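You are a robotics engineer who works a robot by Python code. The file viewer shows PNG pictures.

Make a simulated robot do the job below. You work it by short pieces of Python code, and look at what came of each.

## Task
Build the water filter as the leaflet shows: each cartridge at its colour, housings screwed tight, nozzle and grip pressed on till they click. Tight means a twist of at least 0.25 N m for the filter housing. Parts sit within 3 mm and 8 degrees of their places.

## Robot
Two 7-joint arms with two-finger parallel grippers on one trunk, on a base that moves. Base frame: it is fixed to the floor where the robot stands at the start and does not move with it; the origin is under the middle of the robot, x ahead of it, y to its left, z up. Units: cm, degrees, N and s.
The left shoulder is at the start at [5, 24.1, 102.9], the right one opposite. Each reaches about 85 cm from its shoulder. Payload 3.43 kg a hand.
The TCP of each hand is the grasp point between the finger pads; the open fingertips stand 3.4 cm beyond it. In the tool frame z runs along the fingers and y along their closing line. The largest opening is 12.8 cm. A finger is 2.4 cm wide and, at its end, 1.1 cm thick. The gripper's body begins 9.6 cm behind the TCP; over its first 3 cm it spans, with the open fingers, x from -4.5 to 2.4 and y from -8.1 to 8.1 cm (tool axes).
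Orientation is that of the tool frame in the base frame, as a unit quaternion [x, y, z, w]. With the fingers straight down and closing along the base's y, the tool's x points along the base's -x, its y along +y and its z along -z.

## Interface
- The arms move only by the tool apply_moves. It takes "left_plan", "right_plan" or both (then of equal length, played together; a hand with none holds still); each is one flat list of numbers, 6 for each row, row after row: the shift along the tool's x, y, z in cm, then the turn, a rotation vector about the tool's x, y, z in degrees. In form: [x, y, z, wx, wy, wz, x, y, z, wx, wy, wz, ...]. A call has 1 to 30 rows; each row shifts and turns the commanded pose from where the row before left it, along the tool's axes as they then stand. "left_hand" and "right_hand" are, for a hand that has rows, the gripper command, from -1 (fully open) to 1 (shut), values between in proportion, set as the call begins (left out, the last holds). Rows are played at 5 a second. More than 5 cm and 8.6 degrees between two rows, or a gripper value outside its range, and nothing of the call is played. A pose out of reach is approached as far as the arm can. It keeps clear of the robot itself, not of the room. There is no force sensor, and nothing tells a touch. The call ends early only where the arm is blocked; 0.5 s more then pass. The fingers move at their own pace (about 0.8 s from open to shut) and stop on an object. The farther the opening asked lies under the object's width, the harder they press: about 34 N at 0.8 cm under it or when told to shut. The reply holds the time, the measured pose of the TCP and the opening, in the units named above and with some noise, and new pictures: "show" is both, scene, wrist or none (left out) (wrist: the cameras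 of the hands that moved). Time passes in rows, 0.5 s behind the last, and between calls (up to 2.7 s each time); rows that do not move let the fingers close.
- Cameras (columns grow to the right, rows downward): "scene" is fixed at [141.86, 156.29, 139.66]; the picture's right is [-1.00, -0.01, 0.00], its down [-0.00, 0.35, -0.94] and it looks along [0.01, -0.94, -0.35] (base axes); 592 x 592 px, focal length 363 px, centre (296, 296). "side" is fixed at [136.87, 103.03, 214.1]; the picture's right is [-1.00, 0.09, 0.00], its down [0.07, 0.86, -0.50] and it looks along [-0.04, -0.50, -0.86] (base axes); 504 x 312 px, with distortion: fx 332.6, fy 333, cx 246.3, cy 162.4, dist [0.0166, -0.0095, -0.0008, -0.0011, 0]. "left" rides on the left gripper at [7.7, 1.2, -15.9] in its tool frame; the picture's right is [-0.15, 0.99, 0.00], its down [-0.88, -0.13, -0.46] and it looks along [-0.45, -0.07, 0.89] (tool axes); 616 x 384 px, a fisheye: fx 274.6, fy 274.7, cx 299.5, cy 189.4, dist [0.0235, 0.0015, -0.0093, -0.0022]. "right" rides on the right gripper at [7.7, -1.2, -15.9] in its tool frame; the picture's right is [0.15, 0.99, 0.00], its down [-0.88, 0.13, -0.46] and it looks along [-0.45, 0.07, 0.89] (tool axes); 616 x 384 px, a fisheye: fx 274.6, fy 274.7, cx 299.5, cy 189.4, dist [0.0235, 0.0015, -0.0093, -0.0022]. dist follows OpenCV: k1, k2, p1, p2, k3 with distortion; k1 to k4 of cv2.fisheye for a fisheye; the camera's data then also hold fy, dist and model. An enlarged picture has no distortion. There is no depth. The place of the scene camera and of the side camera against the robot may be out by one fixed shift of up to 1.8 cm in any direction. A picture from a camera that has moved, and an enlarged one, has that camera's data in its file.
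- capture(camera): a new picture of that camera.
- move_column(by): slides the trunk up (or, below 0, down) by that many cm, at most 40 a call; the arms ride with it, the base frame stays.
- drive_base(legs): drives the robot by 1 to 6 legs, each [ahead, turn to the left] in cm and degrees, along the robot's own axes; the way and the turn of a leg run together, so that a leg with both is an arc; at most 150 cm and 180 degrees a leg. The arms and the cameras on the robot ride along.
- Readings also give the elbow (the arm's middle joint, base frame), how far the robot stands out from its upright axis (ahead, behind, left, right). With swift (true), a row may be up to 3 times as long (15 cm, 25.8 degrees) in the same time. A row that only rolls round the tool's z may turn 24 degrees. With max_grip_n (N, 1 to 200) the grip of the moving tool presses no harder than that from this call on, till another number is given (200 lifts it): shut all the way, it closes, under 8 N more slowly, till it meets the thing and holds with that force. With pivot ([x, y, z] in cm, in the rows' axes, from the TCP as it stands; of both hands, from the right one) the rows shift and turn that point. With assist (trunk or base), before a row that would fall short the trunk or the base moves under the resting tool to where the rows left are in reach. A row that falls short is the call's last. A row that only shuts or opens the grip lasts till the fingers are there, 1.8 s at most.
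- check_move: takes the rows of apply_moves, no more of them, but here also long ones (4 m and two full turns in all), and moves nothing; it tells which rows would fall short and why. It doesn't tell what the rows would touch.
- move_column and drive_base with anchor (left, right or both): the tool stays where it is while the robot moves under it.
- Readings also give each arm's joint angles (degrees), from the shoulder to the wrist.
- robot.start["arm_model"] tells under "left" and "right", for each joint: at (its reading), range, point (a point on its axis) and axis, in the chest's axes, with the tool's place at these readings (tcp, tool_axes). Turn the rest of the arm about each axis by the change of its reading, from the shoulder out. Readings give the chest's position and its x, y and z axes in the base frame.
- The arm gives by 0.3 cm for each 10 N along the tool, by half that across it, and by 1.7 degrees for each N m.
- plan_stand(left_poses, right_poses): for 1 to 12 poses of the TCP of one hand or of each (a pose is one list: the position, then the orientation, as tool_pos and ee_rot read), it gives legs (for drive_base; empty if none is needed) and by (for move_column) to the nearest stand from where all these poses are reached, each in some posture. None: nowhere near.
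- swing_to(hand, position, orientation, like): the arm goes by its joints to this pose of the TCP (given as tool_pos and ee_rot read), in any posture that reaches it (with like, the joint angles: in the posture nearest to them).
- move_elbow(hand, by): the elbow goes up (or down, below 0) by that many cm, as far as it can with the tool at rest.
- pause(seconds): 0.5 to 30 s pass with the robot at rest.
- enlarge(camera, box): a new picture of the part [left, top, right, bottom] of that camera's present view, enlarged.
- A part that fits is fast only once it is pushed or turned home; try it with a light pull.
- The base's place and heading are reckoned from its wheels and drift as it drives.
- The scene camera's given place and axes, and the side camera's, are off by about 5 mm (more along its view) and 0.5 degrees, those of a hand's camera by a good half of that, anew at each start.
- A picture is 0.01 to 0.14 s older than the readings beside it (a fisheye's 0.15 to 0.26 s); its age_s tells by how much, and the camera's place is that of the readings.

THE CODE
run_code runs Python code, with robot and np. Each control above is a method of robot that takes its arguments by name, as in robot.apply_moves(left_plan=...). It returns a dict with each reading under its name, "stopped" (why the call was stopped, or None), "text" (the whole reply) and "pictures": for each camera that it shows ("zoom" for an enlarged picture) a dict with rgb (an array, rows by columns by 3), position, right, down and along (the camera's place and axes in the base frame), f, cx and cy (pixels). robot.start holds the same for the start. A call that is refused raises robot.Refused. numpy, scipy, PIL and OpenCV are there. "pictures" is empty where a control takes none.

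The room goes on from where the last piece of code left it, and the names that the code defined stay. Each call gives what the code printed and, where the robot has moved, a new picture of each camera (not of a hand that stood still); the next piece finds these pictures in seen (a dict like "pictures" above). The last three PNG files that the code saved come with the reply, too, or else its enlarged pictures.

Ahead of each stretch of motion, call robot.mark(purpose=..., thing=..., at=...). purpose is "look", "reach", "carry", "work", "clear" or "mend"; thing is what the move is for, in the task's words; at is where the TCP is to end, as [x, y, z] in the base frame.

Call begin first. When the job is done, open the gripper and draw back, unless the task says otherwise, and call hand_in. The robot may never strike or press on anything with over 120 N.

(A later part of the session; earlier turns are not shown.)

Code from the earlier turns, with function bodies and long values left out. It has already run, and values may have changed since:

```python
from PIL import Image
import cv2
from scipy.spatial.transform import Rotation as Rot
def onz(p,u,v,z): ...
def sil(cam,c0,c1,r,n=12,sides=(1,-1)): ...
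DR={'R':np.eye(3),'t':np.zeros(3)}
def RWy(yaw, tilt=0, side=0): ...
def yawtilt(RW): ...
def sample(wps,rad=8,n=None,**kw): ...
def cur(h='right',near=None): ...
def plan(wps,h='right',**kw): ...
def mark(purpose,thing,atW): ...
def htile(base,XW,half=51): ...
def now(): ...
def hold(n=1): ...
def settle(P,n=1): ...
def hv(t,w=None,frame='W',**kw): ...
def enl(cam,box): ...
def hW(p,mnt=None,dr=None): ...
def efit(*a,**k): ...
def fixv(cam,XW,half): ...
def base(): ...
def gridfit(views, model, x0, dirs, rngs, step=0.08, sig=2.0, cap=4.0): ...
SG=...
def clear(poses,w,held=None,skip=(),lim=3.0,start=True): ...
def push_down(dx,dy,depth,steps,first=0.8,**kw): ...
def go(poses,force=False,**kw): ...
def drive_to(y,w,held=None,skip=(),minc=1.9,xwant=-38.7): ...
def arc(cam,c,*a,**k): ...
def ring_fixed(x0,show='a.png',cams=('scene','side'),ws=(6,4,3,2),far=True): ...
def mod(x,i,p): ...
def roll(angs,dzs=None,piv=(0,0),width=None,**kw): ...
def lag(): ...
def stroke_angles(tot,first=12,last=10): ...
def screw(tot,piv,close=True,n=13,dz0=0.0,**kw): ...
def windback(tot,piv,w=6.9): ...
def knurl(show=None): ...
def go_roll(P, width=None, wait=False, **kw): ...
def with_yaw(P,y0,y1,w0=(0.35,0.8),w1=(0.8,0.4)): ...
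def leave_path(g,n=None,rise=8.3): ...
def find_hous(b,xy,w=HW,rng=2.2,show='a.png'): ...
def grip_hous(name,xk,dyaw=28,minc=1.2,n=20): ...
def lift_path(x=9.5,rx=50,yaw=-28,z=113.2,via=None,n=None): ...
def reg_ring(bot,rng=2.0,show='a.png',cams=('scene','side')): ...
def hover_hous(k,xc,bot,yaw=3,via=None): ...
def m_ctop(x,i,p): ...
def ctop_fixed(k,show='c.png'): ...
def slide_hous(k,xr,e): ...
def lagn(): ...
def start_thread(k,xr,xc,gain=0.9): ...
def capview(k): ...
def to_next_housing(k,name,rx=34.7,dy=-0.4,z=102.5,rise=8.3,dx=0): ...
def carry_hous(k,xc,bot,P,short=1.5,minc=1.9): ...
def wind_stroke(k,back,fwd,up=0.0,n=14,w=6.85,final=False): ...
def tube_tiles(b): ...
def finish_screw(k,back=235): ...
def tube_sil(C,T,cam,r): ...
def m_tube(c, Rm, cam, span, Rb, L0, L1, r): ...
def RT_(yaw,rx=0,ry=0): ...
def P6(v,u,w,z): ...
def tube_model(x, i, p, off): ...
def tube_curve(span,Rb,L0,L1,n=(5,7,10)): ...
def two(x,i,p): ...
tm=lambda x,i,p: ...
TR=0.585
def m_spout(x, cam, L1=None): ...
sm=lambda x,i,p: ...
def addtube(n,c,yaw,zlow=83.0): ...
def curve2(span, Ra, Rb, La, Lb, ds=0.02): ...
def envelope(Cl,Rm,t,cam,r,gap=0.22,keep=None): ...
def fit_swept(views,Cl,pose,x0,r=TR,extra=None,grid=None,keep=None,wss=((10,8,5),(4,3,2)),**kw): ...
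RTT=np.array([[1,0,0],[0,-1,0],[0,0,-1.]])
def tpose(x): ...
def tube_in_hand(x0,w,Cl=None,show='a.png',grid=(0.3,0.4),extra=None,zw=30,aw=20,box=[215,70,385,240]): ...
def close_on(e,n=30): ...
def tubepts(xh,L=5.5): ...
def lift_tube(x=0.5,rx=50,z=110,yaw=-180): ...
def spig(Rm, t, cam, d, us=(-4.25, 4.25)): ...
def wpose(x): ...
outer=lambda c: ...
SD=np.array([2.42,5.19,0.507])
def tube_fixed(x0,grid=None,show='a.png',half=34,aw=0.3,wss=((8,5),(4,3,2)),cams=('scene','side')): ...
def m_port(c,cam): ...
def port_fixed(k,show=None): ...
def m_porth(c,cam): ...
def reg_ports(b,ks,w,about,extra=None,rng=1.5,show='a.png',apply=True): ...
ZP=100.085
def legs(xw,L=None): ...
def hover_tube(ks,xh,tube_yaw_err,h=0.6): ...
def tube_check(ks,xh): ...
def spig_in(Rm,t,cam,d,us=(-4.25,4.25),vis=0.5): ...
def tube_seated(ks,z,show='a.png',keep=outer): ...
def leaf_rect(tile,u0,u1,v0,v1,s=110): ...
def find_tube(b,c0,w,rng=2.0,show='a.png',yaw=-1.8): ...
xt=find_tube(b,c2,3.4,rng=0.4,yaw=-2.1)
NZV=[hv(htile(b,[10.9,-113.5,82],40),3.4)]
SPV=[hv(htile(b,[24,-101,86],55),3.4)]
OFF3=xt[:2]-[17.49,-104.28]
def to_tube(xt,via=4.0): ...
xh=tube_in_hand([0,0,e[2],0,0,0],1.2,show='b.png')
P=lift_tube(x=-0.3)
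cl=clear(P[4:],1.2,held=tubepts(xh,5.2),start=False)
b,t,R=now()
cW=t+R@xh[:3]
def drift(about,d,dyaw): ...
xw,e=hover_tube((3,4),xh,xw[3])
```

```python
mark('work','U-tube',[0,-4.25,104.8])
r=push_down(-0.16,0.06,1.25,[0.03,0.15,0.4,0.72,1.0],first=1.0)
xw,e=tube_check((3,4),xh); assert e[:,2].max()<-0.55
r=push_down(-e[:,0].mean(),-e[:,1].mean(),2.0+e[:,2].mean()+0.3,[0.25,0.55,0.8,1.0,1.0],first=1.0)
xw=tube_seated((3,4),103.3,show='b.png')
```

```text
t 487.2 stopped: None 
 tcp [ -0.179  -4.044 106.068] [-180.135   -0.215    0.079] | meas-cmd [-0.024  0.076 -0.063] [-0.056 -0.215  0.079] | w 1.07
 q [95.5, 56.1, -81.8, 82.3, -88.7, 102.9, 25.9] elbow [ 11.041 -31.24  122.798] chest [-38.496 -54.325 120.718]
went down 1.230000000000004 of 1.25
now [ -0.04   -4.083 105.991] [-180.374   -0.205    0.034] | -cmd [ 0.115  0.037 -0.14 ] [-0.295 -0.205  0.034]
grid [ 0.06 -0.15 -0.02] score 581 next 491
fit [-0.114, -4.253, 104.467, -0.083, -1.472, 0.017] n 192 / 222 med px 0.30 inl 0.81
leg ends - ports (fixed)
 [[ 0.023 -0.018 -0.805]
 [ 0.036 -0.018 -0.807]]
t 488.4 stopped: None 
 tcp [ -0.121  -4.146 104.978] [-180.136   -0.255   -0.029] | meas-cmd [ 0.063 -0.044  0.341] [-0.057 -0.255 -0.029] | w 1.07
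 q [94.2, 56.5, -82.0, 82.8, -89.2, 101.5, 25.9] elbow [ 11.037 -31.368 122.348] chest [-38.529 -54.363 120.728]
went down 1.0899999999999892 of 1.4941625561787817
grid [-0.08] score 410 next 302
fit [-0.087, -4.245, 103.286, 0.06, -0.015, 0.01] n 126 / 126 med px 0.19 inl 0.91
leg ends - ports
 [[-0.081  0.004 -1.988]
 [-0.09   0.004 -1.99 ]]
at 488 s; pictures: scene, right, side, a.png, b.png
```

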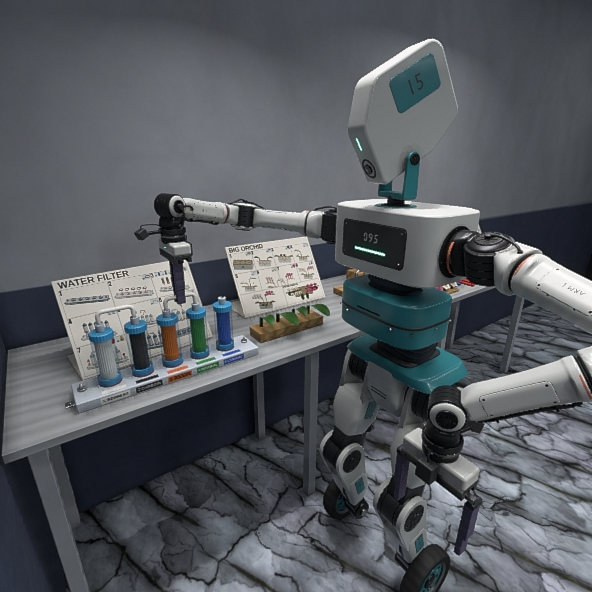

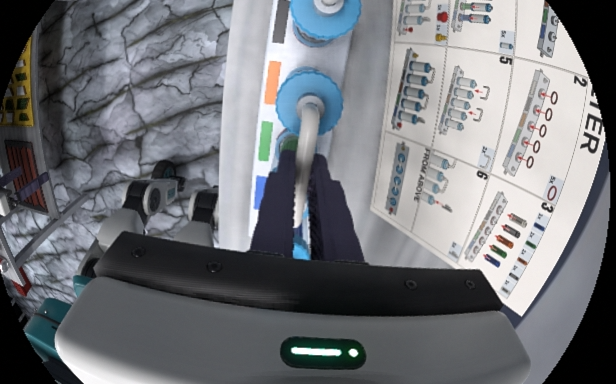

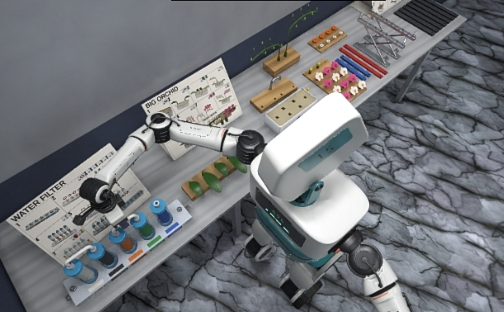

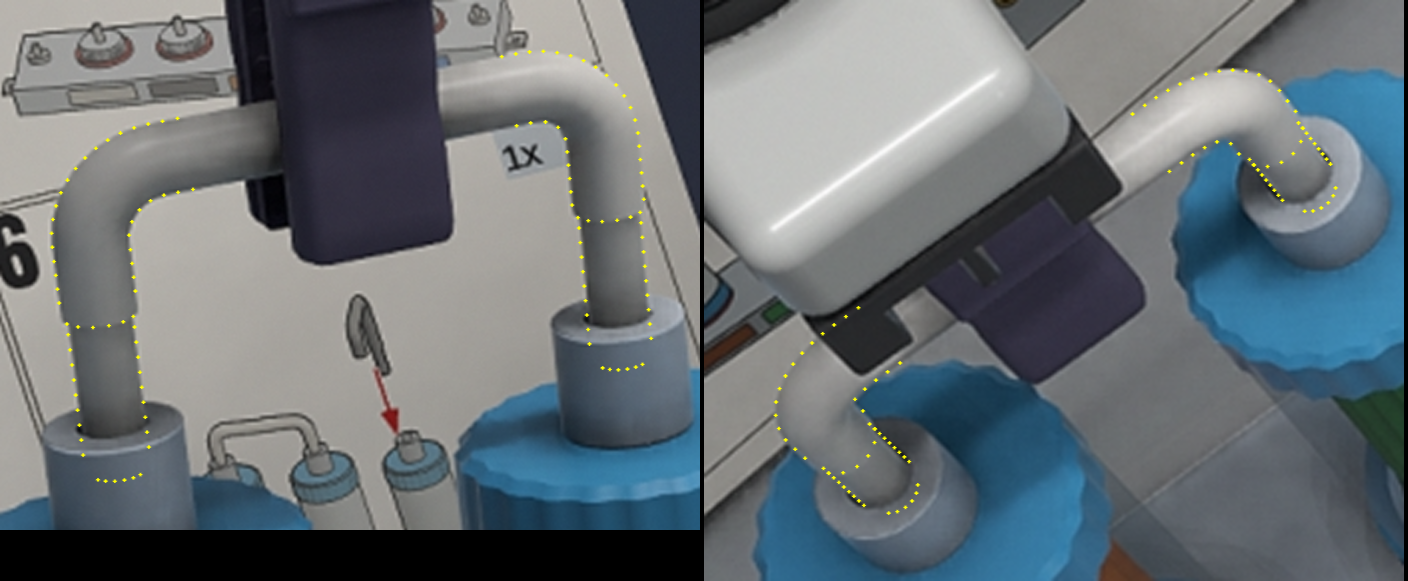

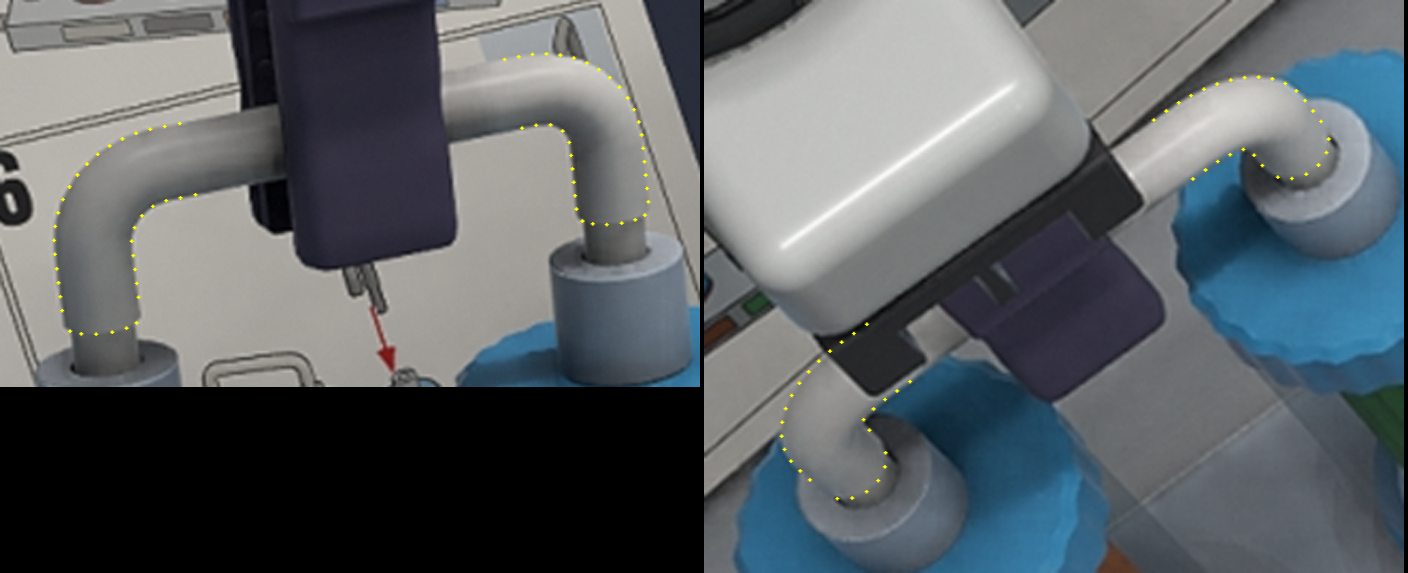

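```python
addtube('T34',[0,-4.25,103.28],0,zlow=100)
def spcurve(d,L=5.4):
    C=curve2(d[0],d[1],d[2],d[3]-0.12,L); C[:,0]-=d[0]/2; return C     # origin: long leg axis at bar height; free end at u=-span
def spend(Rm,t,cam,d): return [arc(cam,t-Rm[:,0]*d[0]-Rm[:,2]*d[3],TR,'near',8,ax=Rm[:,2],span=60)]
def fit_spout_dims(views,x0,d0,offs):
    # alternate pose fit and dimension fit by re-sampling the curve (same parameter positions)
    x=np.r_[x0,d0,np.zeros(2*len(offs))]
    def cl(d):
        a=np.linspace(0,np.pi/2,120); z=np.linspace(0,1,60)[:,None]; s=d[0]
        P=np.vstack([np.c_[np.full(60,-s),-(d[3]-0.12)+(d[3]-0.12-d[1])*z],np.c_[-s+d[1]-d[1]*np.cos(a),-d[1]+d[1]*np.sin(a)][1:],np.c_[(-s+d[1])+(s-d[1]-d[2])*z,np.zeros(60)][1:],
                     np.c_[-d[2]+d[2]*np.sin(a),-d[2]+d[2]*np.cos(a)][1:],np.c_[np.zeros(60),-d[2]-(5.4-d[2])*z][1:]])
        return np.c_[P[:,0],np.zeros(len(P)),P[:,1]]
    def pose(x,i):
        o=np.zeros(3)
        for j,g in enumerate(offs):
            if i in g: o[:2]=x[10+2*j:12+2*j]
        return RT_(x[3],x[4],x[5]),x[:3]+o
    for ws in ((10,8,5),(5,4,3),(3,2)):
        C0=cl(x[6:10]); E=[envelope(C0,*pose(x,i),np.array(p['position']),TR) for i,p in enumerate(views)]
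        I=[np.array([np.argmin(np.linalg.norm(C0-c,axis=1)) for c in e[0]]) for e in E]
        def mod(x,i,p):
            Rm,t=pose(x,i); return [(cl(x[6:10])[I[i]]@Rm.T+t+TR*E[i][1],E[i][2])]+spend(Rm,t,np.array(p['position']),x[6:10])
        x=efit(views,mod,x,ws=ws,thr=1.0,show='a.png' if len(ws)==2 else None,prior=lambda x:np.r_[x[4:6]*0.2,x[10:]*0.1])
    return x
x0=np.r_[23.7+OFF3[0],-98.1+OFF3[1],89.1,-2.1,0,0]
xsp=fit_spout_dims([SPV[1],SPV[0]],x0,[6.1,1.3,2.2,2.78],[(1,)])
```

```text
fit [23.154, -100.831, 89.161, -1.81, 0.819, -1.912, 5.954, 1.315, 1.957, 2.629, -0.078, 0.236] n 157 / 157 med px 0.16 inl 0.92
fit [23.153, -100.832, 89.165, -1.833, 0.593, -1.899, 5.955, 1.328, 1.964, 2.644, -0.078, 0.235] n 157 / 157 med px 0.14 inl 0.96
fit [23.152, -100.826, 89.168, -1.879, 0.534, -1.817, 5.953, 1.324, 1.971, 2.645, -0.079, 0.233] n 154 / 155 med px 0.14 inl 0.97
at 488 s; pictures: a.png
```

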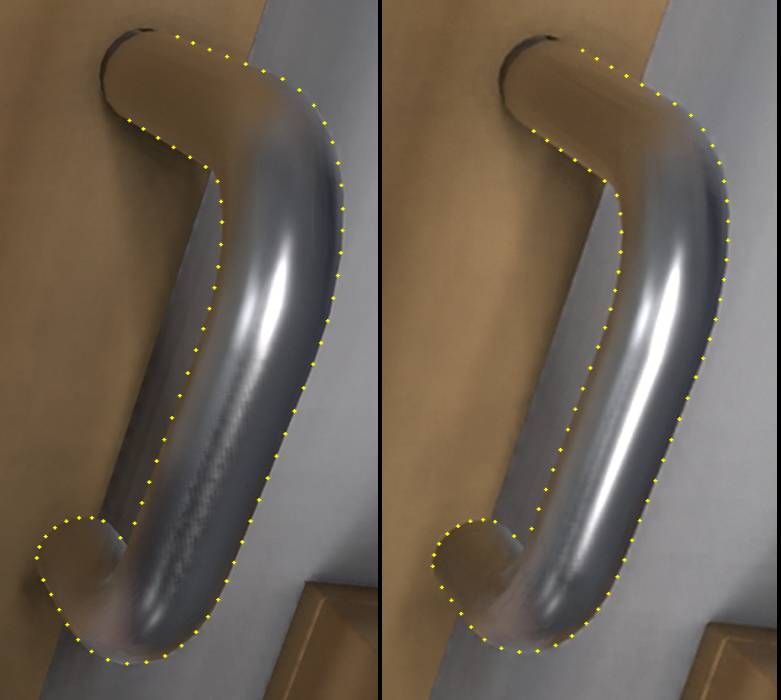

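```python
SPD=xsp[6:10].copy(); CS=spcurve(SPD); SPM=xsp[:6]-np.r_[OFF3,0,0,0,0]
c=cur(); g=np.array([22.8,base()[0][1]+34,106.5,-182,0,0])
P=sample([c,c+[0,0,5.6,0,0,0],np.r_[8,-10,109.8,c[3],0,0],g],rad=3.5,v0=1.2,v1=0.8)
cl=clear(P,3.4,skip=('T34',)); cl2=clear(P[2:],3.4,start=False); assert all(v[0]>1.5 for v in cl.values()) and all(v[0]>1.4 for v in cl2.values())
mark('clear','U-tube',g); r=go(np.vstack([hold(1),P]),width=3.4)
xw=tube_seated((3,4),103.3,show='b.png',keep=None)
mark('reach','spout',[23.75,-99.1,88]); r=drive_to(-101.0,3.4)
b,t,R=now(); bw=hW(b)
```

```text
clearance {'H3': (2.4, [-0.2, -4.1, 104.6, -180.1]), 'H4': (2.7, [-0.2, -4.1, 104.6, -180.1]), 'filter leaflet': (2.6, [22.8, -20.4, 106.5, -182.0])}
clearance {'T34': (2.9, [2.7, -6.2, 110.1, -180.1]), 'filter leaflet': (2.6, [22.8, -20.4, 106.5, -182.0])}
t 491.6 stopped: None 
 tcp [ 22.921 -20.357 106.498] [-181.947   -0.038   -0.108] | meas-cmd [ 0.121  0.007 -0.002] [ 0.053 -0.038 -0.108] | w 3.35
 q [94.4, 90.3, -77.2, 83.2, -91.9, 107.0, -6.3] elbow [ 17.015 -48.671 121.508] chest [-38.51  -54.326 120.718]
grid [-0.08] score 758 next 594
fit [-0.048, -4.245, 103.282, -0.022, 0.015, 0.066] n 209 / 212 med px 0.24 inl 0.78
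leg ends - ports
 [[-0.051 -0.001 -1.988]
 [-0.048 -0.001 -1.998]]
clearance {'filter leaflet': (2.6, [22.8, -20.4, 106.5, -182.0])}
moved 80.43412024756658 heading 39.64051956318011 -> 39.90460852495818
t 495.7 stopped: None 
 tcp [  21.421 -100.237  106.468] [-181.692   -0.146   -0.07 ] | meas-cmd [-0.162  0.271 -0.032] [ 0.044 -0.146 -0.07 ] | w 3.35
 q [94.4, 90.3, -77.2, 83.4, -91.9, 107.0, -6.2] elbow [  15.969 -128.544  120.948] chest [ -39.569 -134.754  120.658]
(array([ -39.569, -134.754]), np.float64(-0.5787500547016315))
now [  21.496 -100.294  106.489] [-181.75    -0.201   -0.123] | -cmd [ 0.037 -0.028  0.01 ] [-0.026 -0.062 -0.046]
at 496 s; pictures: scene, right, left, side, b.png
```

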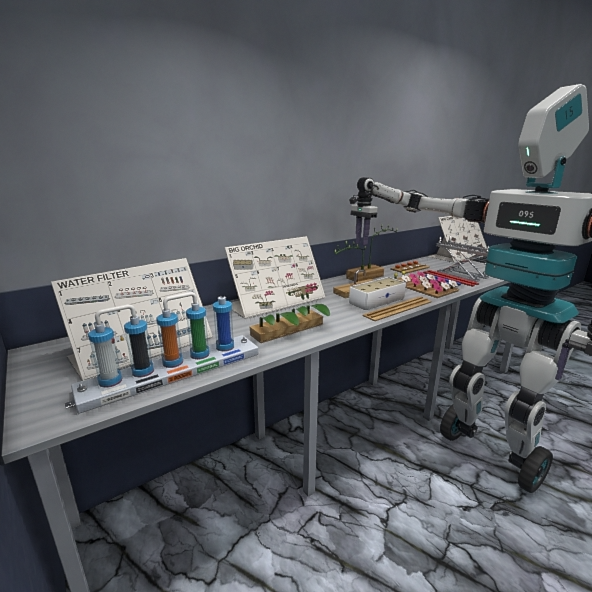

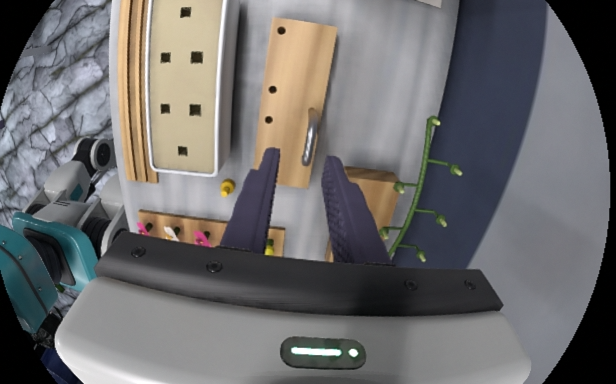

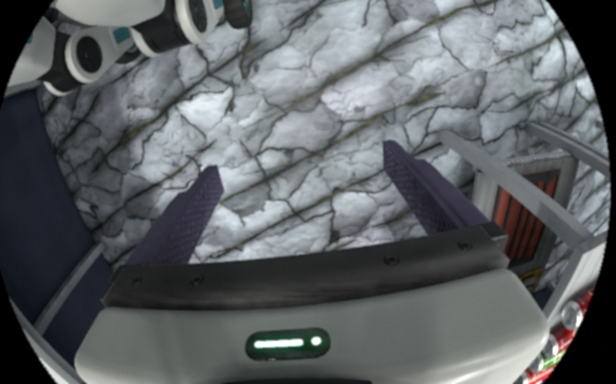

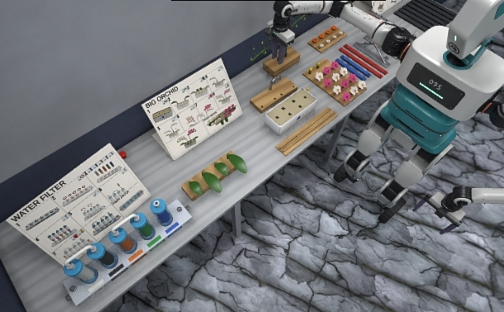

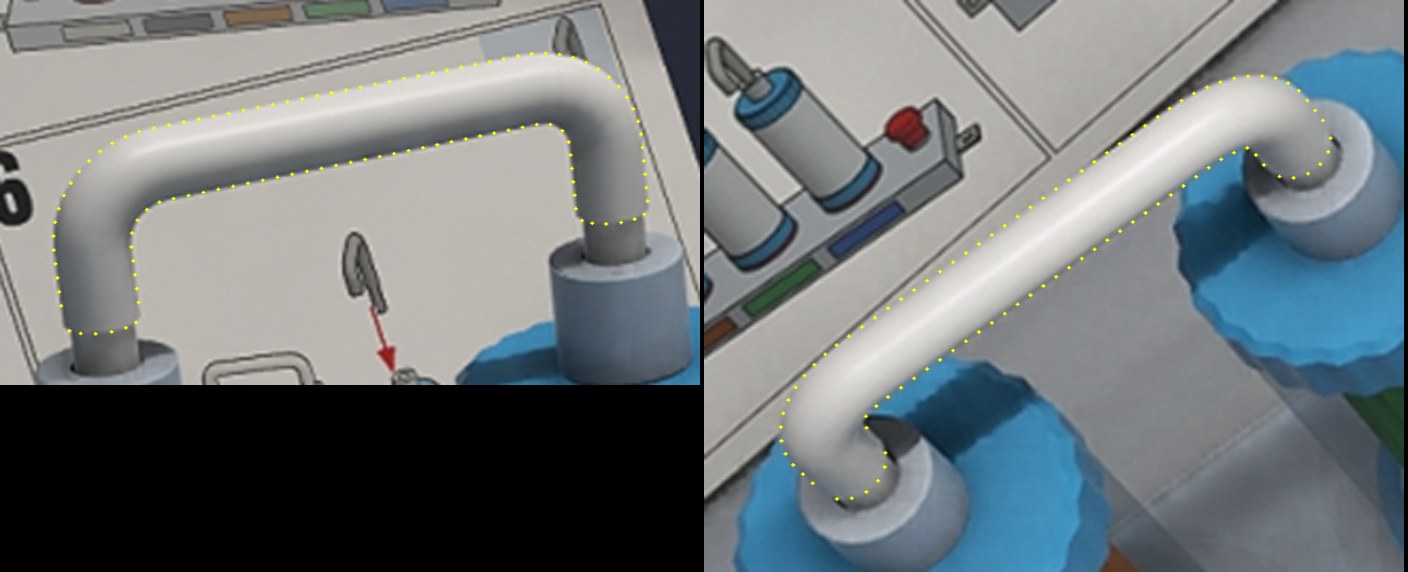

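```python
hs=[onz(bw,*uv,83.0) for uv in ((281.5,30.5),(273,89.5),(268.5,119.5))]; print(hs)
off=(hs[0][:2]+hs[1][:2])/2-[17.99,-91.26]; print(off)
v=hv(htile(b,np.r_[SPM[:2]+off-[0,2],87],45),3.4); x0=SPM+np.r_[off,0,0,0,0]
xs=fit_swept([v],CS,wpose,x0,extra=lambda Rm,t,cam,x:[arc(cam,t-Rm[:,2]*5.72,TR,'near',8,ax=Rm[:,2],span=60)],grid=(np.eye(6)[:2],(0.6,0.6),0.05),show='a.png',prior=lambda x:np.r_[(x[2]-x0[2])*60,(x[4:6]-x0[4:6])*10])
NZV.append(hv(htile(b,[10.9+off[0],-113+off[1],82],30),3.4)); OFF4=off
```

```text
[array([ 17.438, -88.652,  83.   ]), array([ 17.129, -97.114,  83.   ]), array([  16.875, -101.575,   83.   ])]
[-0.707 -1.623]
grid [0.   0.25] score 287 next 205
fit [22.999, -99.732, 89.42, -2.177, 0.322, -1.82] n 74 / 74 med px 0.10 inl 0.99
at 496 s; pictures: a.png
```

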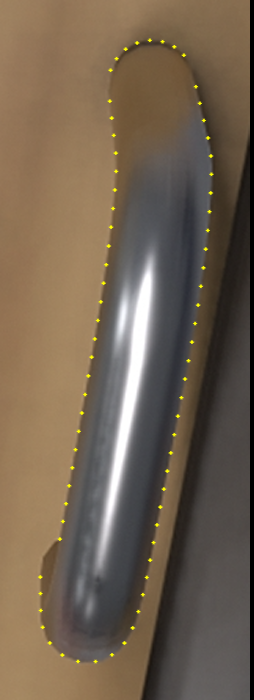

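```python
def spout_in_hand(x0,w,show='a.png',grid=(0.6,0.4),zw=30,aw=20,extra=None):
    t=enl('right',[215,80,385,250]); v=hv(t,w,'T',dil=4); x0=np.array(x0,float)
    return fit_swept([v],CS,tpose,x0,grid=(np.eye(6)[:2],grid,0.05),show=show,extra=extra or (lambda Rm,t,cam,x:[arc(cam,t-Rm[:,2]*5.72,TR,'near',8,ax=Rm[:,2],span=60)]),prior=lambda x:np.r_[(x[2]-x0[2])*zw,(x[3:5]-x0[3:5])*aw])
g=np.r_[xs[:2]-RT_(xs[3])[:2,0]*0.75-[0,0.05],88.2,-180+xs[3],0,0]
P=settle(plan([g+[0,0,8,0,0,0],g],rad=4.0,v0=1.2,v1=0.4,acc=1.2,vmax=3.8),2); cl=clear(P,3.4,skip=('spout',))
mark('reach','spout',g); r=go(P); b,t,R=now()
Rrel=R.T@RT_(xs[3],xs[4],xs[5])@RTT.T; x0=np.r_[0.75,0,t[2]-89.17,Rot.from_matrix(Rrel).as_rotvec(degrees=True)]; print(x0)
e=spout_in_hand(x0,3.4); assert abs(e[1])<0.5 and abs(e[0]-0.75)<0.7 and abs(e[5])<1.5
r=close_on(e-[0.75,0,0,0,0,0]); xsh=spout_in_hand(np.r_[0.75,0,e[2:]],1.2,show='b.png',grid=(0.3,0.2))
```

```text
clearance {'sprigs': (1.7, [23.0, -100.5, 88.2, -182.2]), 'tubeblock': (1.8, [23.0, -100.5, 88.2, -182.2])}
t 498.3 stopped: None 
 tcp [  22.89  -100.596   88.218] [-182.055    0.033   -0.254] | meas-cmd [-0.08  -0.065  0.018] [ 0.122  0.033 -0.254] | w 3.35
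 q [74.8, 90.3, -91.5, 80.5, -86.9, 73.6, -8.7] elbow [  15.74  -128.349  119.838] chest [ -39.556 -134.738  120.698]
now [  23.086 -100.537   88.239] [-182.239    0.027   -0.153] | -cmd [ 0.116 -0.006  0.039] [-0.063  0.027 -0.153]
[ 0.75   0.    -0.931  0.17   1.847 -0.07 ]
grid [0.5  0.05] score 274 next 220
fit [1.222, 0.036, -0.993, 0.164, 1.848, -0.229] n 70 / 74 med px 0.17 inl 0.89
centre by [0.472 0.036]
t 499.5 stopped: None 
 tcp [  23.252 -100.064   88.098] [-182.2      0.141   -0.292] | meas-cmd [ 0.228 -0.003 -0.102] [-0.023  0.141 -0.292] | w 1.16
 q [74.8, 89.5, -91.3, 79.4, -86.8, 73.8, -9.0] elbow [  15.354 -127.861  120.108] chest [ -39.556 -134.738  120.698]
grid [ 0.1  -0.05] score 70 next 9
fit [0.881, 0.007, -0.994, 0.165, 1.848, -1.225] n 17 / 75 med px 0.25 inl 0.94
at 500 s; pictures: scene, right, side, a.png, b.png
```

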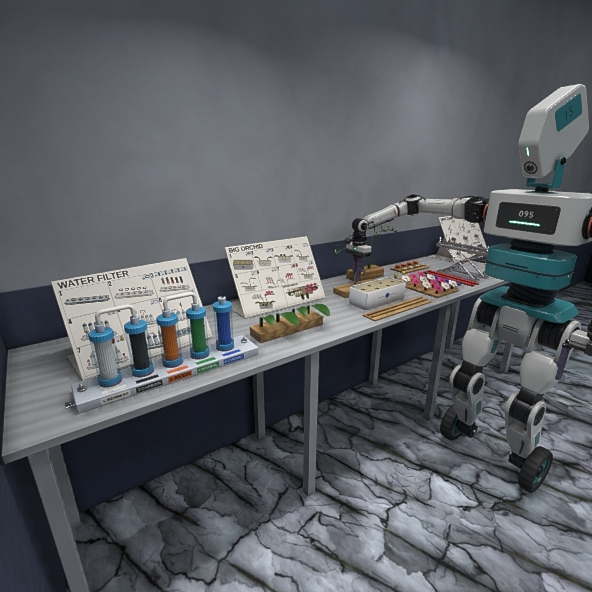

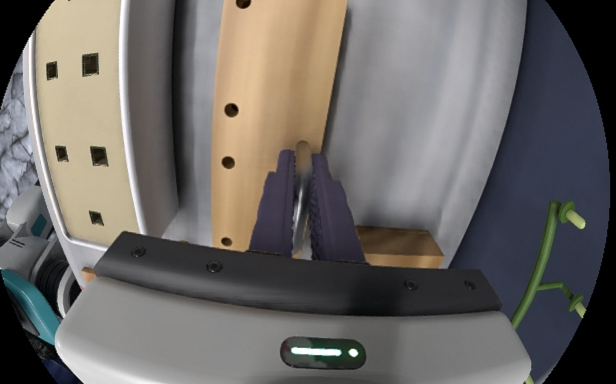

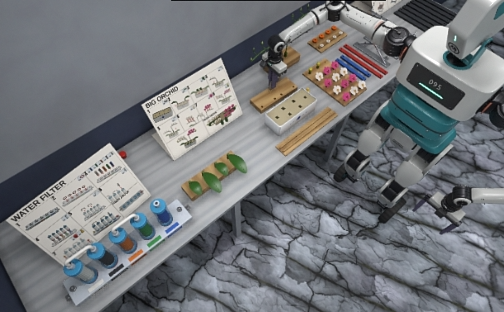

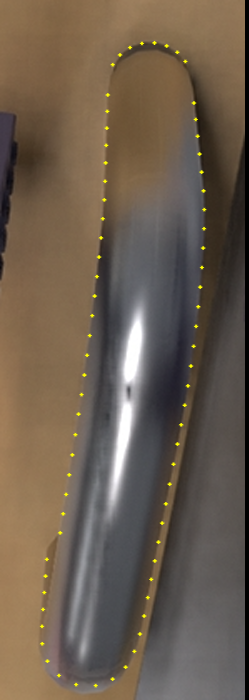

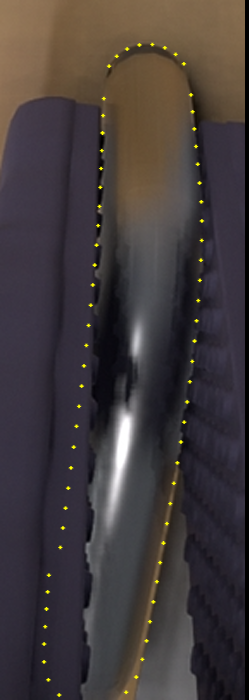

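```python
xsh=np.array([0.7,0,-0.99,0.16,1.85,0])
def spoutpts(xh,L=8.6):
    Rm,t=tpose(xh); C=curve2(SPD[0],SPD[1],SPD[2],SPD[3],L,ds=0.5); C[:,0]-=SPD[0]/2; C=C@Rm.T+t; return np.vstack([C+d for d in np.array([[0.6,0,0],[-0.6,0,0],[0,0.6,0],[0,-0.6,0]])])
del SG['spout']
c=cur(); g=np.array([-1.0,base()[0][1]+50,110.5,c[3],0,0]); up=np.array([c+[0,0,dz,0,0,0] for dz in (0.4,1.2,2.4)])
P2=sample([up[-1],c+[0,0,11,0,0,0],g],rad=6,v0=1.9,v1=0.8,vmax=4.0,n=13); P2=with_yaw(P2,c[3],-270,w0=(0.1,0.5)); P=np.vstack([up,P2]); print(np.round(P[:,:4],1))
cl=clear(P[4:],1.2,held=spoutpts(xsh),start=False); assert all(v[0]>1.5 for v in cl.values())
mark('carry','spout',[-0.7,-17,105.5]); r=go(P)
r=drive_to(-17-3.5,1.2,held=spoutpts(xsh))
b,t,R=now(); cW=t+R@xsh[:3]
ims=[fixv(cn,cW-[2,0,4],40)['rgb'] for cn in ('scene','side')]
Image.fromarray(np.hstack([cv2.resize(i,(int(i.shape[1]*700/i.shape[0]),700)) for i in ims])).save('a.png')
```

```text
[[  23.  -100.1   88.6 -182.2]
 [  23.  -100.1   89.4 -182.2]
 [  23.  -100.1   90.6 -182.2]
 [  23.  -100.1   92.2 -183. ]
 [  22.9 -100.    95.1 -187.1]
 [  21.8  -99.3   98.3 -195.2]
 [  19.7  -97.9  100.6 -203.3]
 [  17.1  -96.3  102.  -211.5]
 [  14.4  -94.6  103.3 -219.6]
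 [  11.7  -92.8  104.5 -227.7]
 [   9.   -91.1  105.8 -235.8]
 [   6.3  -89.4  107.1 -244. ]
 [   3.6  -87.7  108.3 -252.1]
 [   1.1  -86.1  109.5 -260.2]
 [  -0.5  -85.1  110.2 -266.7]
 [  -1.   -84.7  110.5 -270. ]]
clearance {}
t 503.2 stopped: None 
 tcp [ -1.156 -84.699 110.388] [-269.874   -0.104   -0.048] | meas-cmd [-0.156  0.039 -0.112] [ 0.126 -0.104 -0.048] | w 1.15
 q [101.2, 55.6, -81.8, 80.3, -86.5, 108.3, 115.0] elbow [   9.271 -111.468  124.308] chest [ -39.541 -134.659  120.538]
clearance {'H5': (3.4, [-1.0, -20.5, 110.5, -270.0])}
moved 65.99332163181363 heading 39.90460852495818 -> 40.10413673793832
t 506.9 stopped: None 
 tcp [ -0.17  -18.79  110.478] [-269.665   -0.       0.   ] | meas-cmd [-0.047 -0.171 -0.022] [0.135 0.    0.   ] | w 1.15
 q [101.2, 55.5, -81.7, 80.2, -86.6, 108.3, 114.9] elbow [ 10.317 -45.15  124.378] chest [-38.49  -68.674 120.488]
(array([-38.49 , -68.674]), np.float64(-0.37922184172149054))
now [ -0.16  -18.852 110.513] [-269.678   -0.045    0.029] | -cmd [ 0.005 -0.031  0.017] [ 0.019 -0.027  0.018]
at 507 s; pictures: scene, right, left, side, a.png
```

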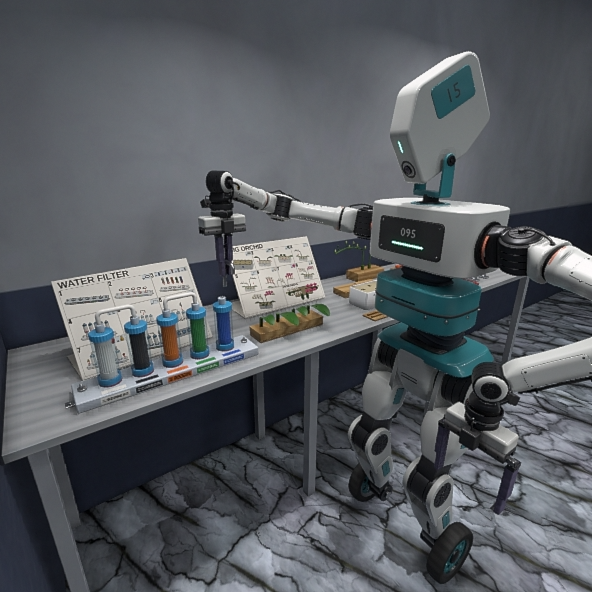

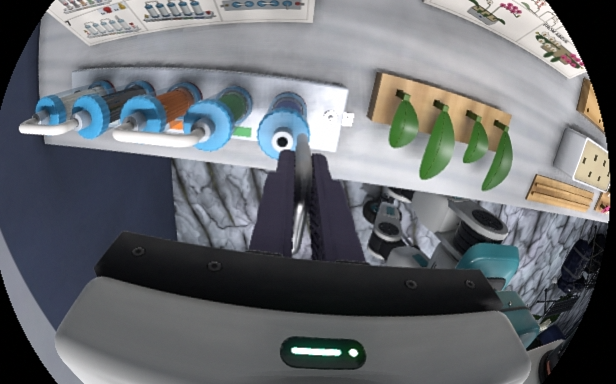

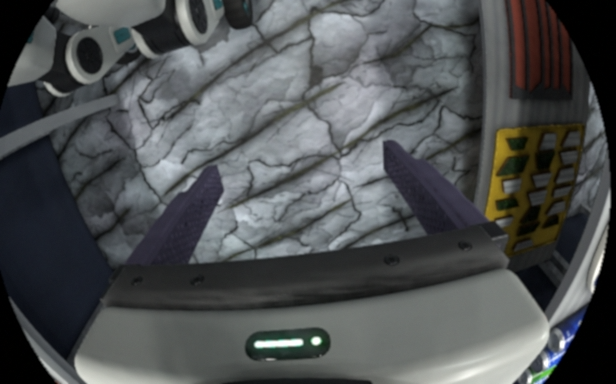

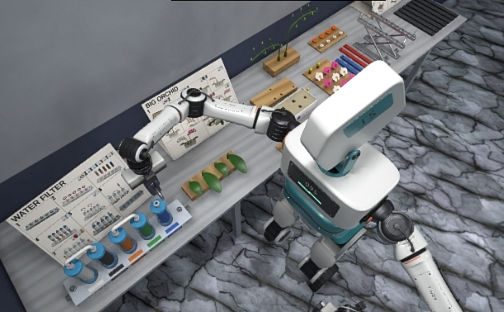

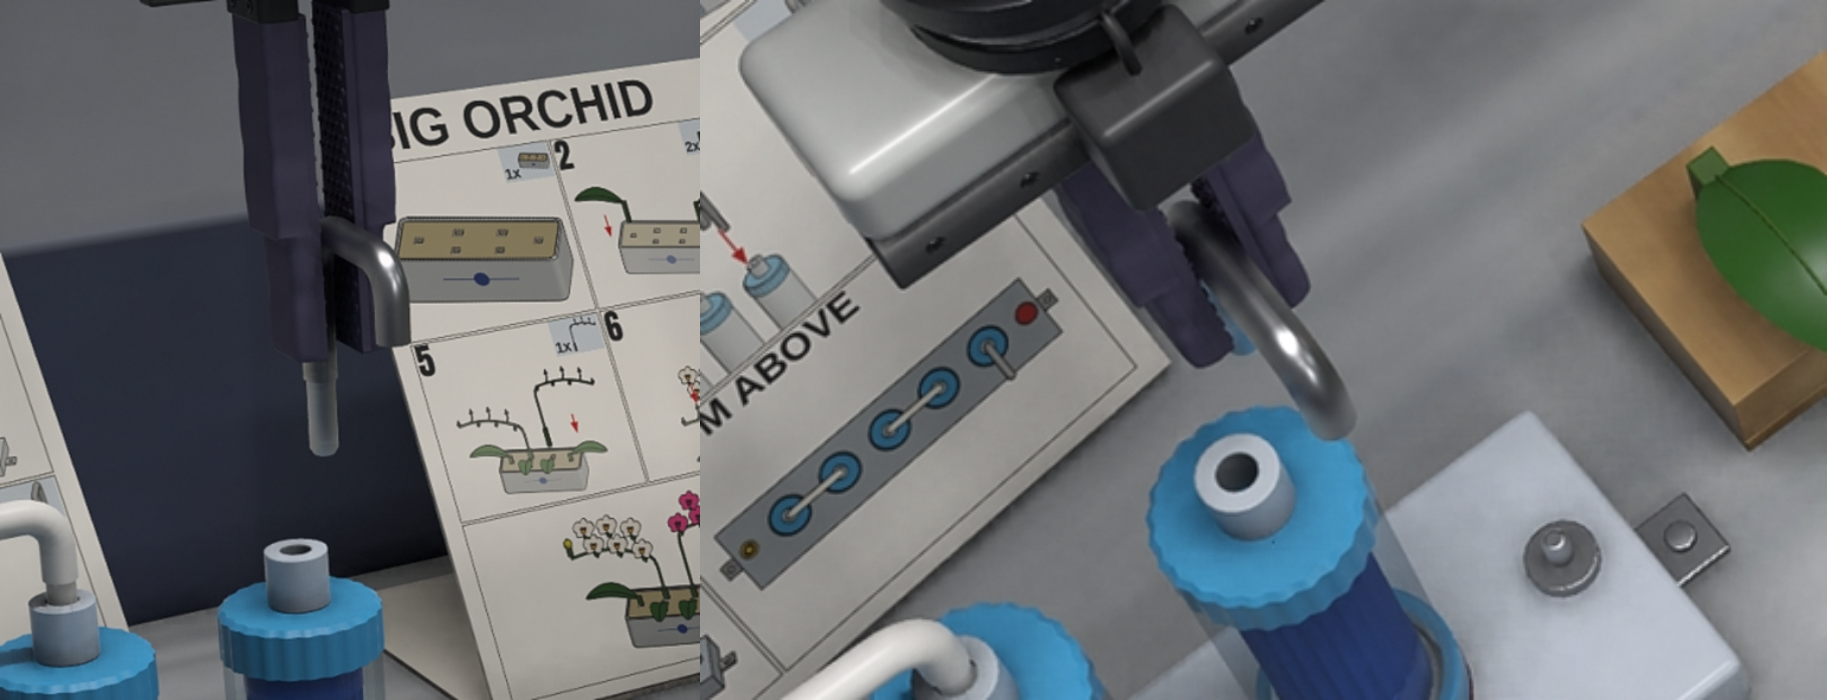

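```python
def sp_extra(Rm,t,cam,d,inside=False):
    up=Rm[:,2]; side_cam=cam[2]>180; L=spend(Rm,t,cam,SPD)
    if not side_cam:
        L+=[arc(cam,t-up*d[0],TR,'near',6,ax=up,span=60),sil(cam,t-up*(d[0]-0.5),t-up*(d[0]-0.1),TR,3)]
        if not inside: L+=[sil(cam,t-up*(d[0]+0.3),t-up*(d[1]-0.35),SD[2],12),arc(cam,t-up*d[1],SD[2]-0.08,'near',6,ax=up,span=50)]
    elif not inside: L+=[arc(cam,t-up*d[1],SD[2]-0.06,'near',6,ax=up,span=50)]
    return L
def spout_fixed(x0,d=None,grid=None,show='a.png',inside=False,keep=lambda c:c[0]<-2.6):
    x0=np.array(x0,float); fv=[fixv(cn,x0[:3]-[2,0,4],30) for cn in ('scene','side')]
    return fit_swept(fv,CS,wpose,x0,extra=lambda Rm,t,cam,x:sp_extra(Rm,t,cam,x[6:] if d is None else d,inside),keep=keep,grid=grid,show=show,wss=((8,5),(4,3,2)),prior=lambda x:np.r_[(x[4:6]-x0[4:6])*0.4,(x[6:]-x0[6:])*1])
Rs=R@tpose(xsh)[0]; eu=Rot.from_matrix(Rs).as_euler('ZYX',degrees=True); x0=np.r_[cW,eu[0]-90,eu[2],eu[1],5.72,8.5]; print(x0)
xw=spout_fixed(x0,grid=(np.eye(8)[:3],(1.6,2.0,0.3),0.1)); print('fixed - predicted',xw-x0)
Image.fromarray(enl('right',[255,105,335,185])['rgb']).save('b.png')
```

```text
[  0.539 -18.848 111.503 -89.68    0.131  -1.895   5.72    8.5  ]
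grid [ 0.7 -0.2 -0.2] score 454 next 369
fit [1.171, -19.06, 111.421, -90.468, 0.343, -2.533, 5.732, 8.525] n 132 / 134 med px 0.23 inl 0.97
fixed - predicted [ 0.632 -0.212 -0.082 -0.789  0.213 -0.638  0.012  0.025]
at 507 s; pictures: a.png, b.png
```

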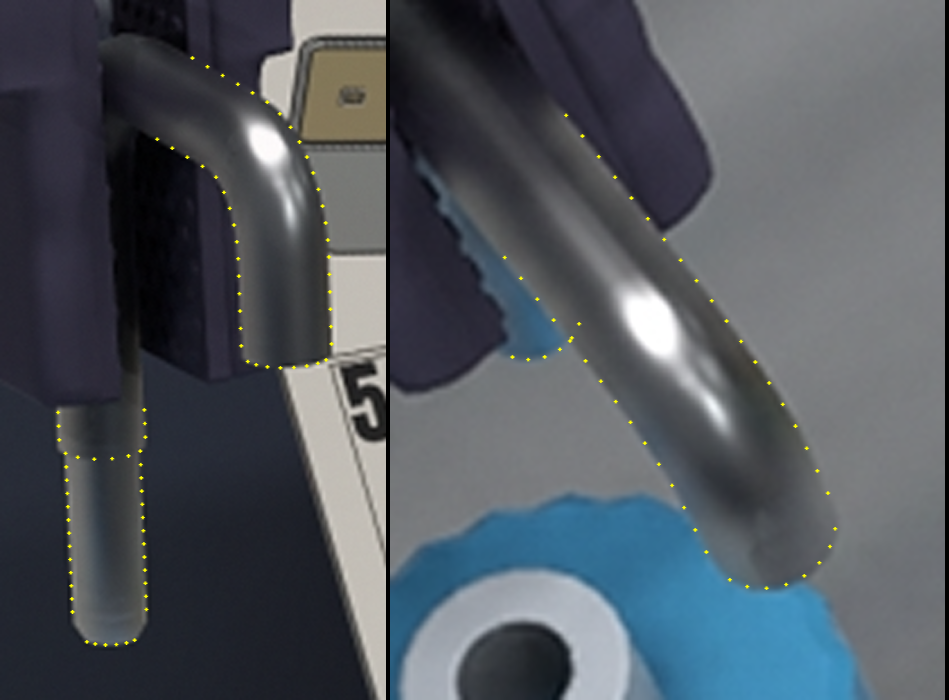

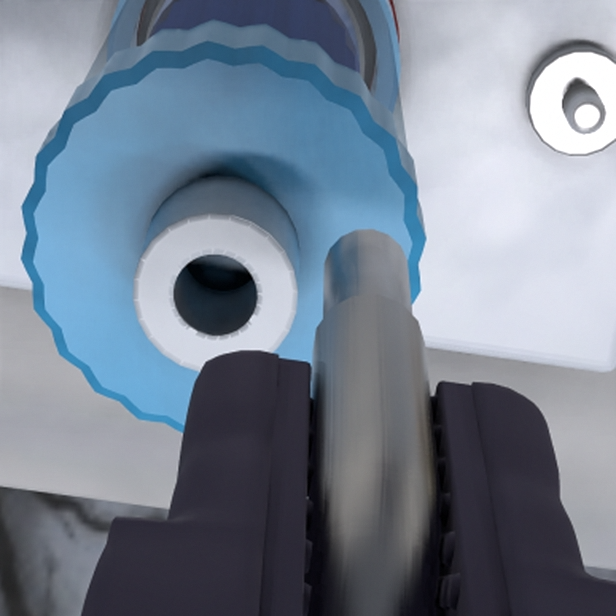

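```python
SPL=xw[6:].copy(); drift(cW,xw[:3]-cW,-0.5)
def sptip(x): Rm,t=wpose(x); return t-Rm[:,2]*SPL[1]
tip=sptip(xw); Rc=RT_(-90)@RT_(xw[3],0.25,-2.25).T; c=cur(); tgt=np.array([-0.01,-16.99,ZP+0.6])
e_=yawtilt(Rc@RWy(*c[3:])); e_[0]+=360*np.round((c[3]-e_[0])/360); g=np.r_[tgt+Rc@(c[:3]-tip),e_]; print(tip,g)
P=settle(plan([g+[0,0,1.2,0,0,0],g],rad=1.2,v0=0.9,v1=0.35,acc=1.0),3); clear(P,1.2,held=spoutpts(xsh))
mark('carry','spout',g-[0,0,2.6,0,0,0]); r=go(P)
xw=spout_fixed(np.r_[tgt+[0,0,SPL[1]],-90,0,0],d=SPL,grid=(np.eye(6)[:3],(0.5,0.5,0.3),0.07)); e=sptip(xw)-[-0.01,-16.99,ZP]; print('tip - port',e)
# cross-check with the hand camera: tip and port in one picture
b,t,R=now(); tl=enl('right',[260,105,340,185]); v=hv(tl,1.2,dil=3)
pp=efit([v],lambda x,i,p:[arc(p['position'],[x[0],x[1],ZP-0.03],1.085,(-110,110),24)],gridfit([v],lambda x,i,p:[arc(p['position'],[x[0],x[1],ZP-0.03],1.085,(-110,110),24)],[0,-17],np.eye(2),(0.7,0.7),step=0.04),ws=(4,3,2),thr=1.0)
zt=ZP+e[2]; mt=lambda x,i,p:[arc(p['position'],[x[0],x[1],zt+0.12],SD[2],'near',10,span=70),sil(p['position'],[x[0],x[1],zt+0.3],[x[0],x[1],zt+2.0],SD[2],5)]
tt=efit([v],mt,gridfit([v],mt,pp,np.eye(2),(0.35,0.35),step=0.03),ws=(4,3,2),thr=1.0,show='b.png'); print('tip - port (hand)',tt-pp); Image.fromarray(tl['rgb']).save('c.png')
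```

```text
base (array([-38.292, -68.544]), np.float64(-0.8792218417214901))
[  1.548 -19.012 102.904] [  -0.792  -16.981  108.313 -269.739    2.233    0.251]
clearance {'H5': (0.7, [-0.8, -17.0, 108.3, -269.7])}
t 508.3 stopped: None 
 tcp [ -0.889 -16.816 108.218] [-269.552    2.059    0.175] | meas-cmd [-0.097  0.165 -0.095] [ 0.187 -0.174 -0.077] | w 1.15
 q [98.3, 52.7, -81.9, 76.3, -86.5, 104.8, 113.3] elbow [  9.888 -44.101 123.648] chest [-38.429 -68.504 120.578]
grid [ 0.13 -0.01 -0.16] score 440 next 376
fit [-0.03, -16.972, 109.139, -89.828, 0.2, -0.545] n 131 / 133 med px 0.27 inl 0.92
tip - port [0.061 0.048 0.53 ]
now [ -0.708 -16.875 108.109] [-269.714    2.005    0.098] | -cmd [ 0.084  0.105 -0.204] [ 0.024 -0.229 -0.154]
grid [-0.14 -0.06] score 87 next 63
fit [-0.141, -17.039] n 23 / 24 med px 0.81 inl 0.57
grid [-0.02  0.04] score 67 next 18
fit [-0.132, -16.994] n 18 / 20 med px 0.33 inl 0.94
tip - port (hand) [0.008 0.045]
at 508 s; pictures: scene, right, side, a.png, b.png, c.png
```

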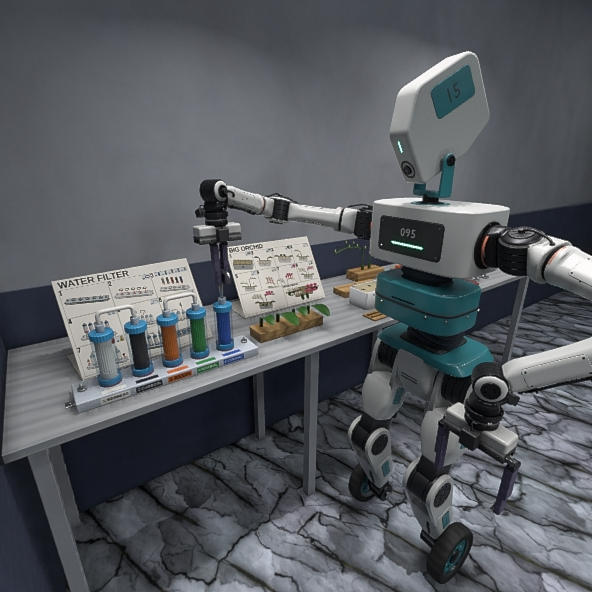

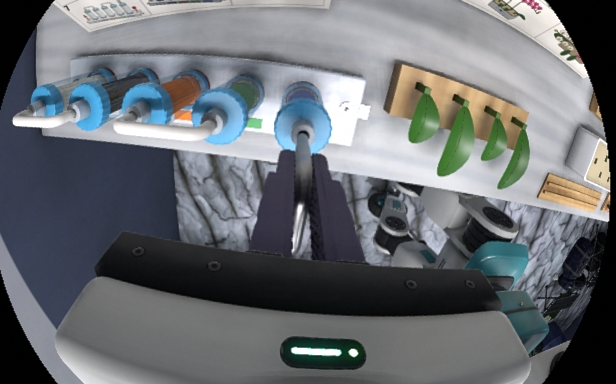

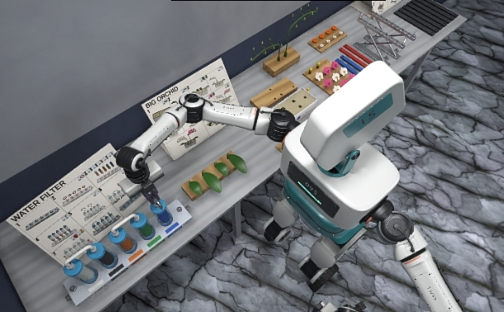

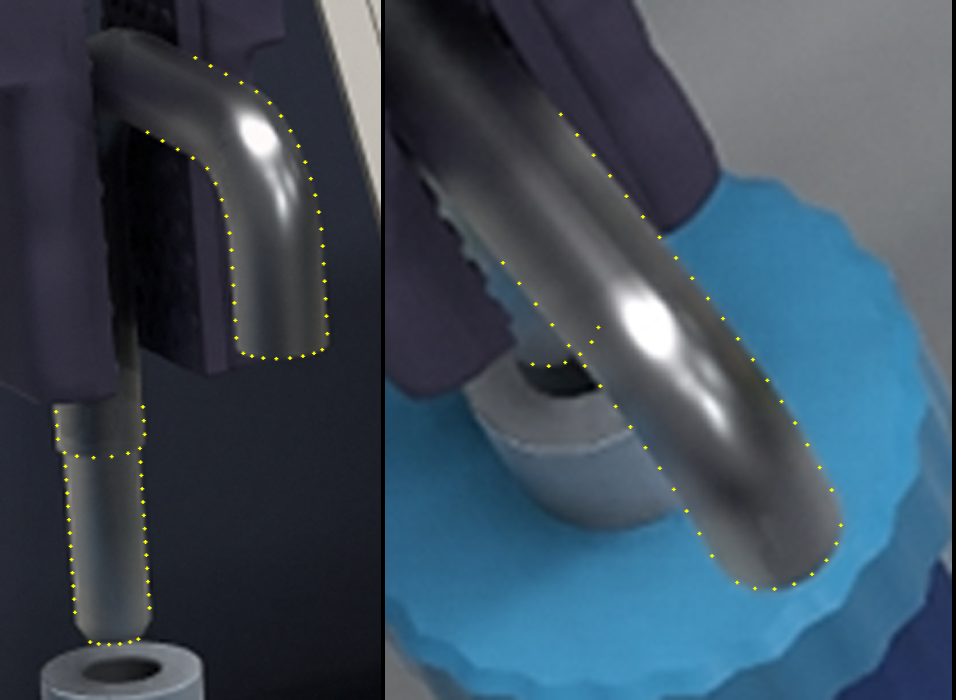

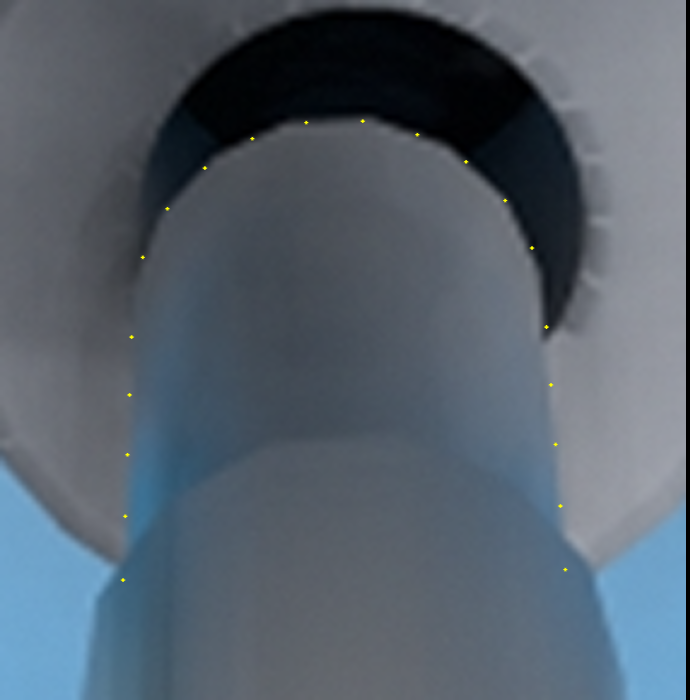

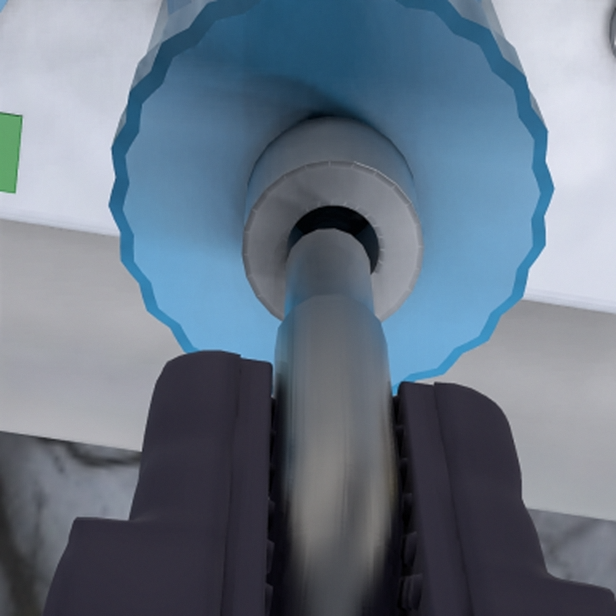

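```python
mark('work','spout',cur()[:3]-[0,0,2.55])
r=push_down(-0.03,-0.045,1.35,[0.08,0.25,0.5,0.78,1.0],first=1.0)
xw=spout_fixed(np.r_[0,-17,ZP-0.8+SPL[1],-90,0,-0.4],d=SPL,grid=(np.eye(6)[2:3],(0.8,),0.05),inside=True,show=None); e=sptip(xw)-[-0.01,-16.99,ZP]; print('tip - port',e); assert e[2]<-0.55
r=push_down(0,0,2.0+e[2]+0.3,[0.25,0.55,0.8,1.0,1.0],first=1.0)
xw=spout_fixed(np.r_[0,-17,ZP-2+SPL[1],-90,0,-0.4],d=SPL,grid=(np.eye(6)[2:3],(0.6,),0.05),inside=True); e=sptip(xw)-[-0.01,-16.99,ZP]; print('tip - port',e)
```

```text
t 509.7 stopped: None 
 tcp [ -0.907 -16.959 106.838] [-269.508    2.115    0.325] | meas-cmd [-0.085  0.067 -0.125] [ 0.231 -0.118  0.074] | w 1.15
 q [96.9, 53.2, -82.1, 77.1, -86.7, 103.5, 113.5] elbow [  9.802 -44.093 123.048] chest [-38.416 -68.489 120.578]
went down 1.3799999999999955 of 1.35
grid [-0.05] score 259 next 188
fit [-0.052, -17.081, 107.772, -89.942, 0.329, -0.422] n 97 / 97 med px 0.28 inl 0.98
tip - port [ 0.02  -0.042 -0.838]
t 510.8 stopped: None 
 tcp [ -0.989 -17.007 105.688] [-269.764    1.963    0.387] | meas-cmd [-0.167  0.019  0.187] [-0.026 -0.27   0.136] | w 1.15
 q [95.6, 53.5, -82.4, 77.7, -87.3, 102.0, 113.6] elbow [  9.713 -44.028 122.878] chest [-38.447 -68.555 120.588]
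went down 1.1500000000000057 of 1.4620529802212474
grid [-0.05] score 316 next 226
fit [-0.12, -17.002, 106.626, -90.047, 0.287, -0.59] n 96 / 97 med px 0.15 inl 0.96
tip - port [-0.023  0.031 -1.983]
at 511 s; pictures: scene, right, side, a.png
```

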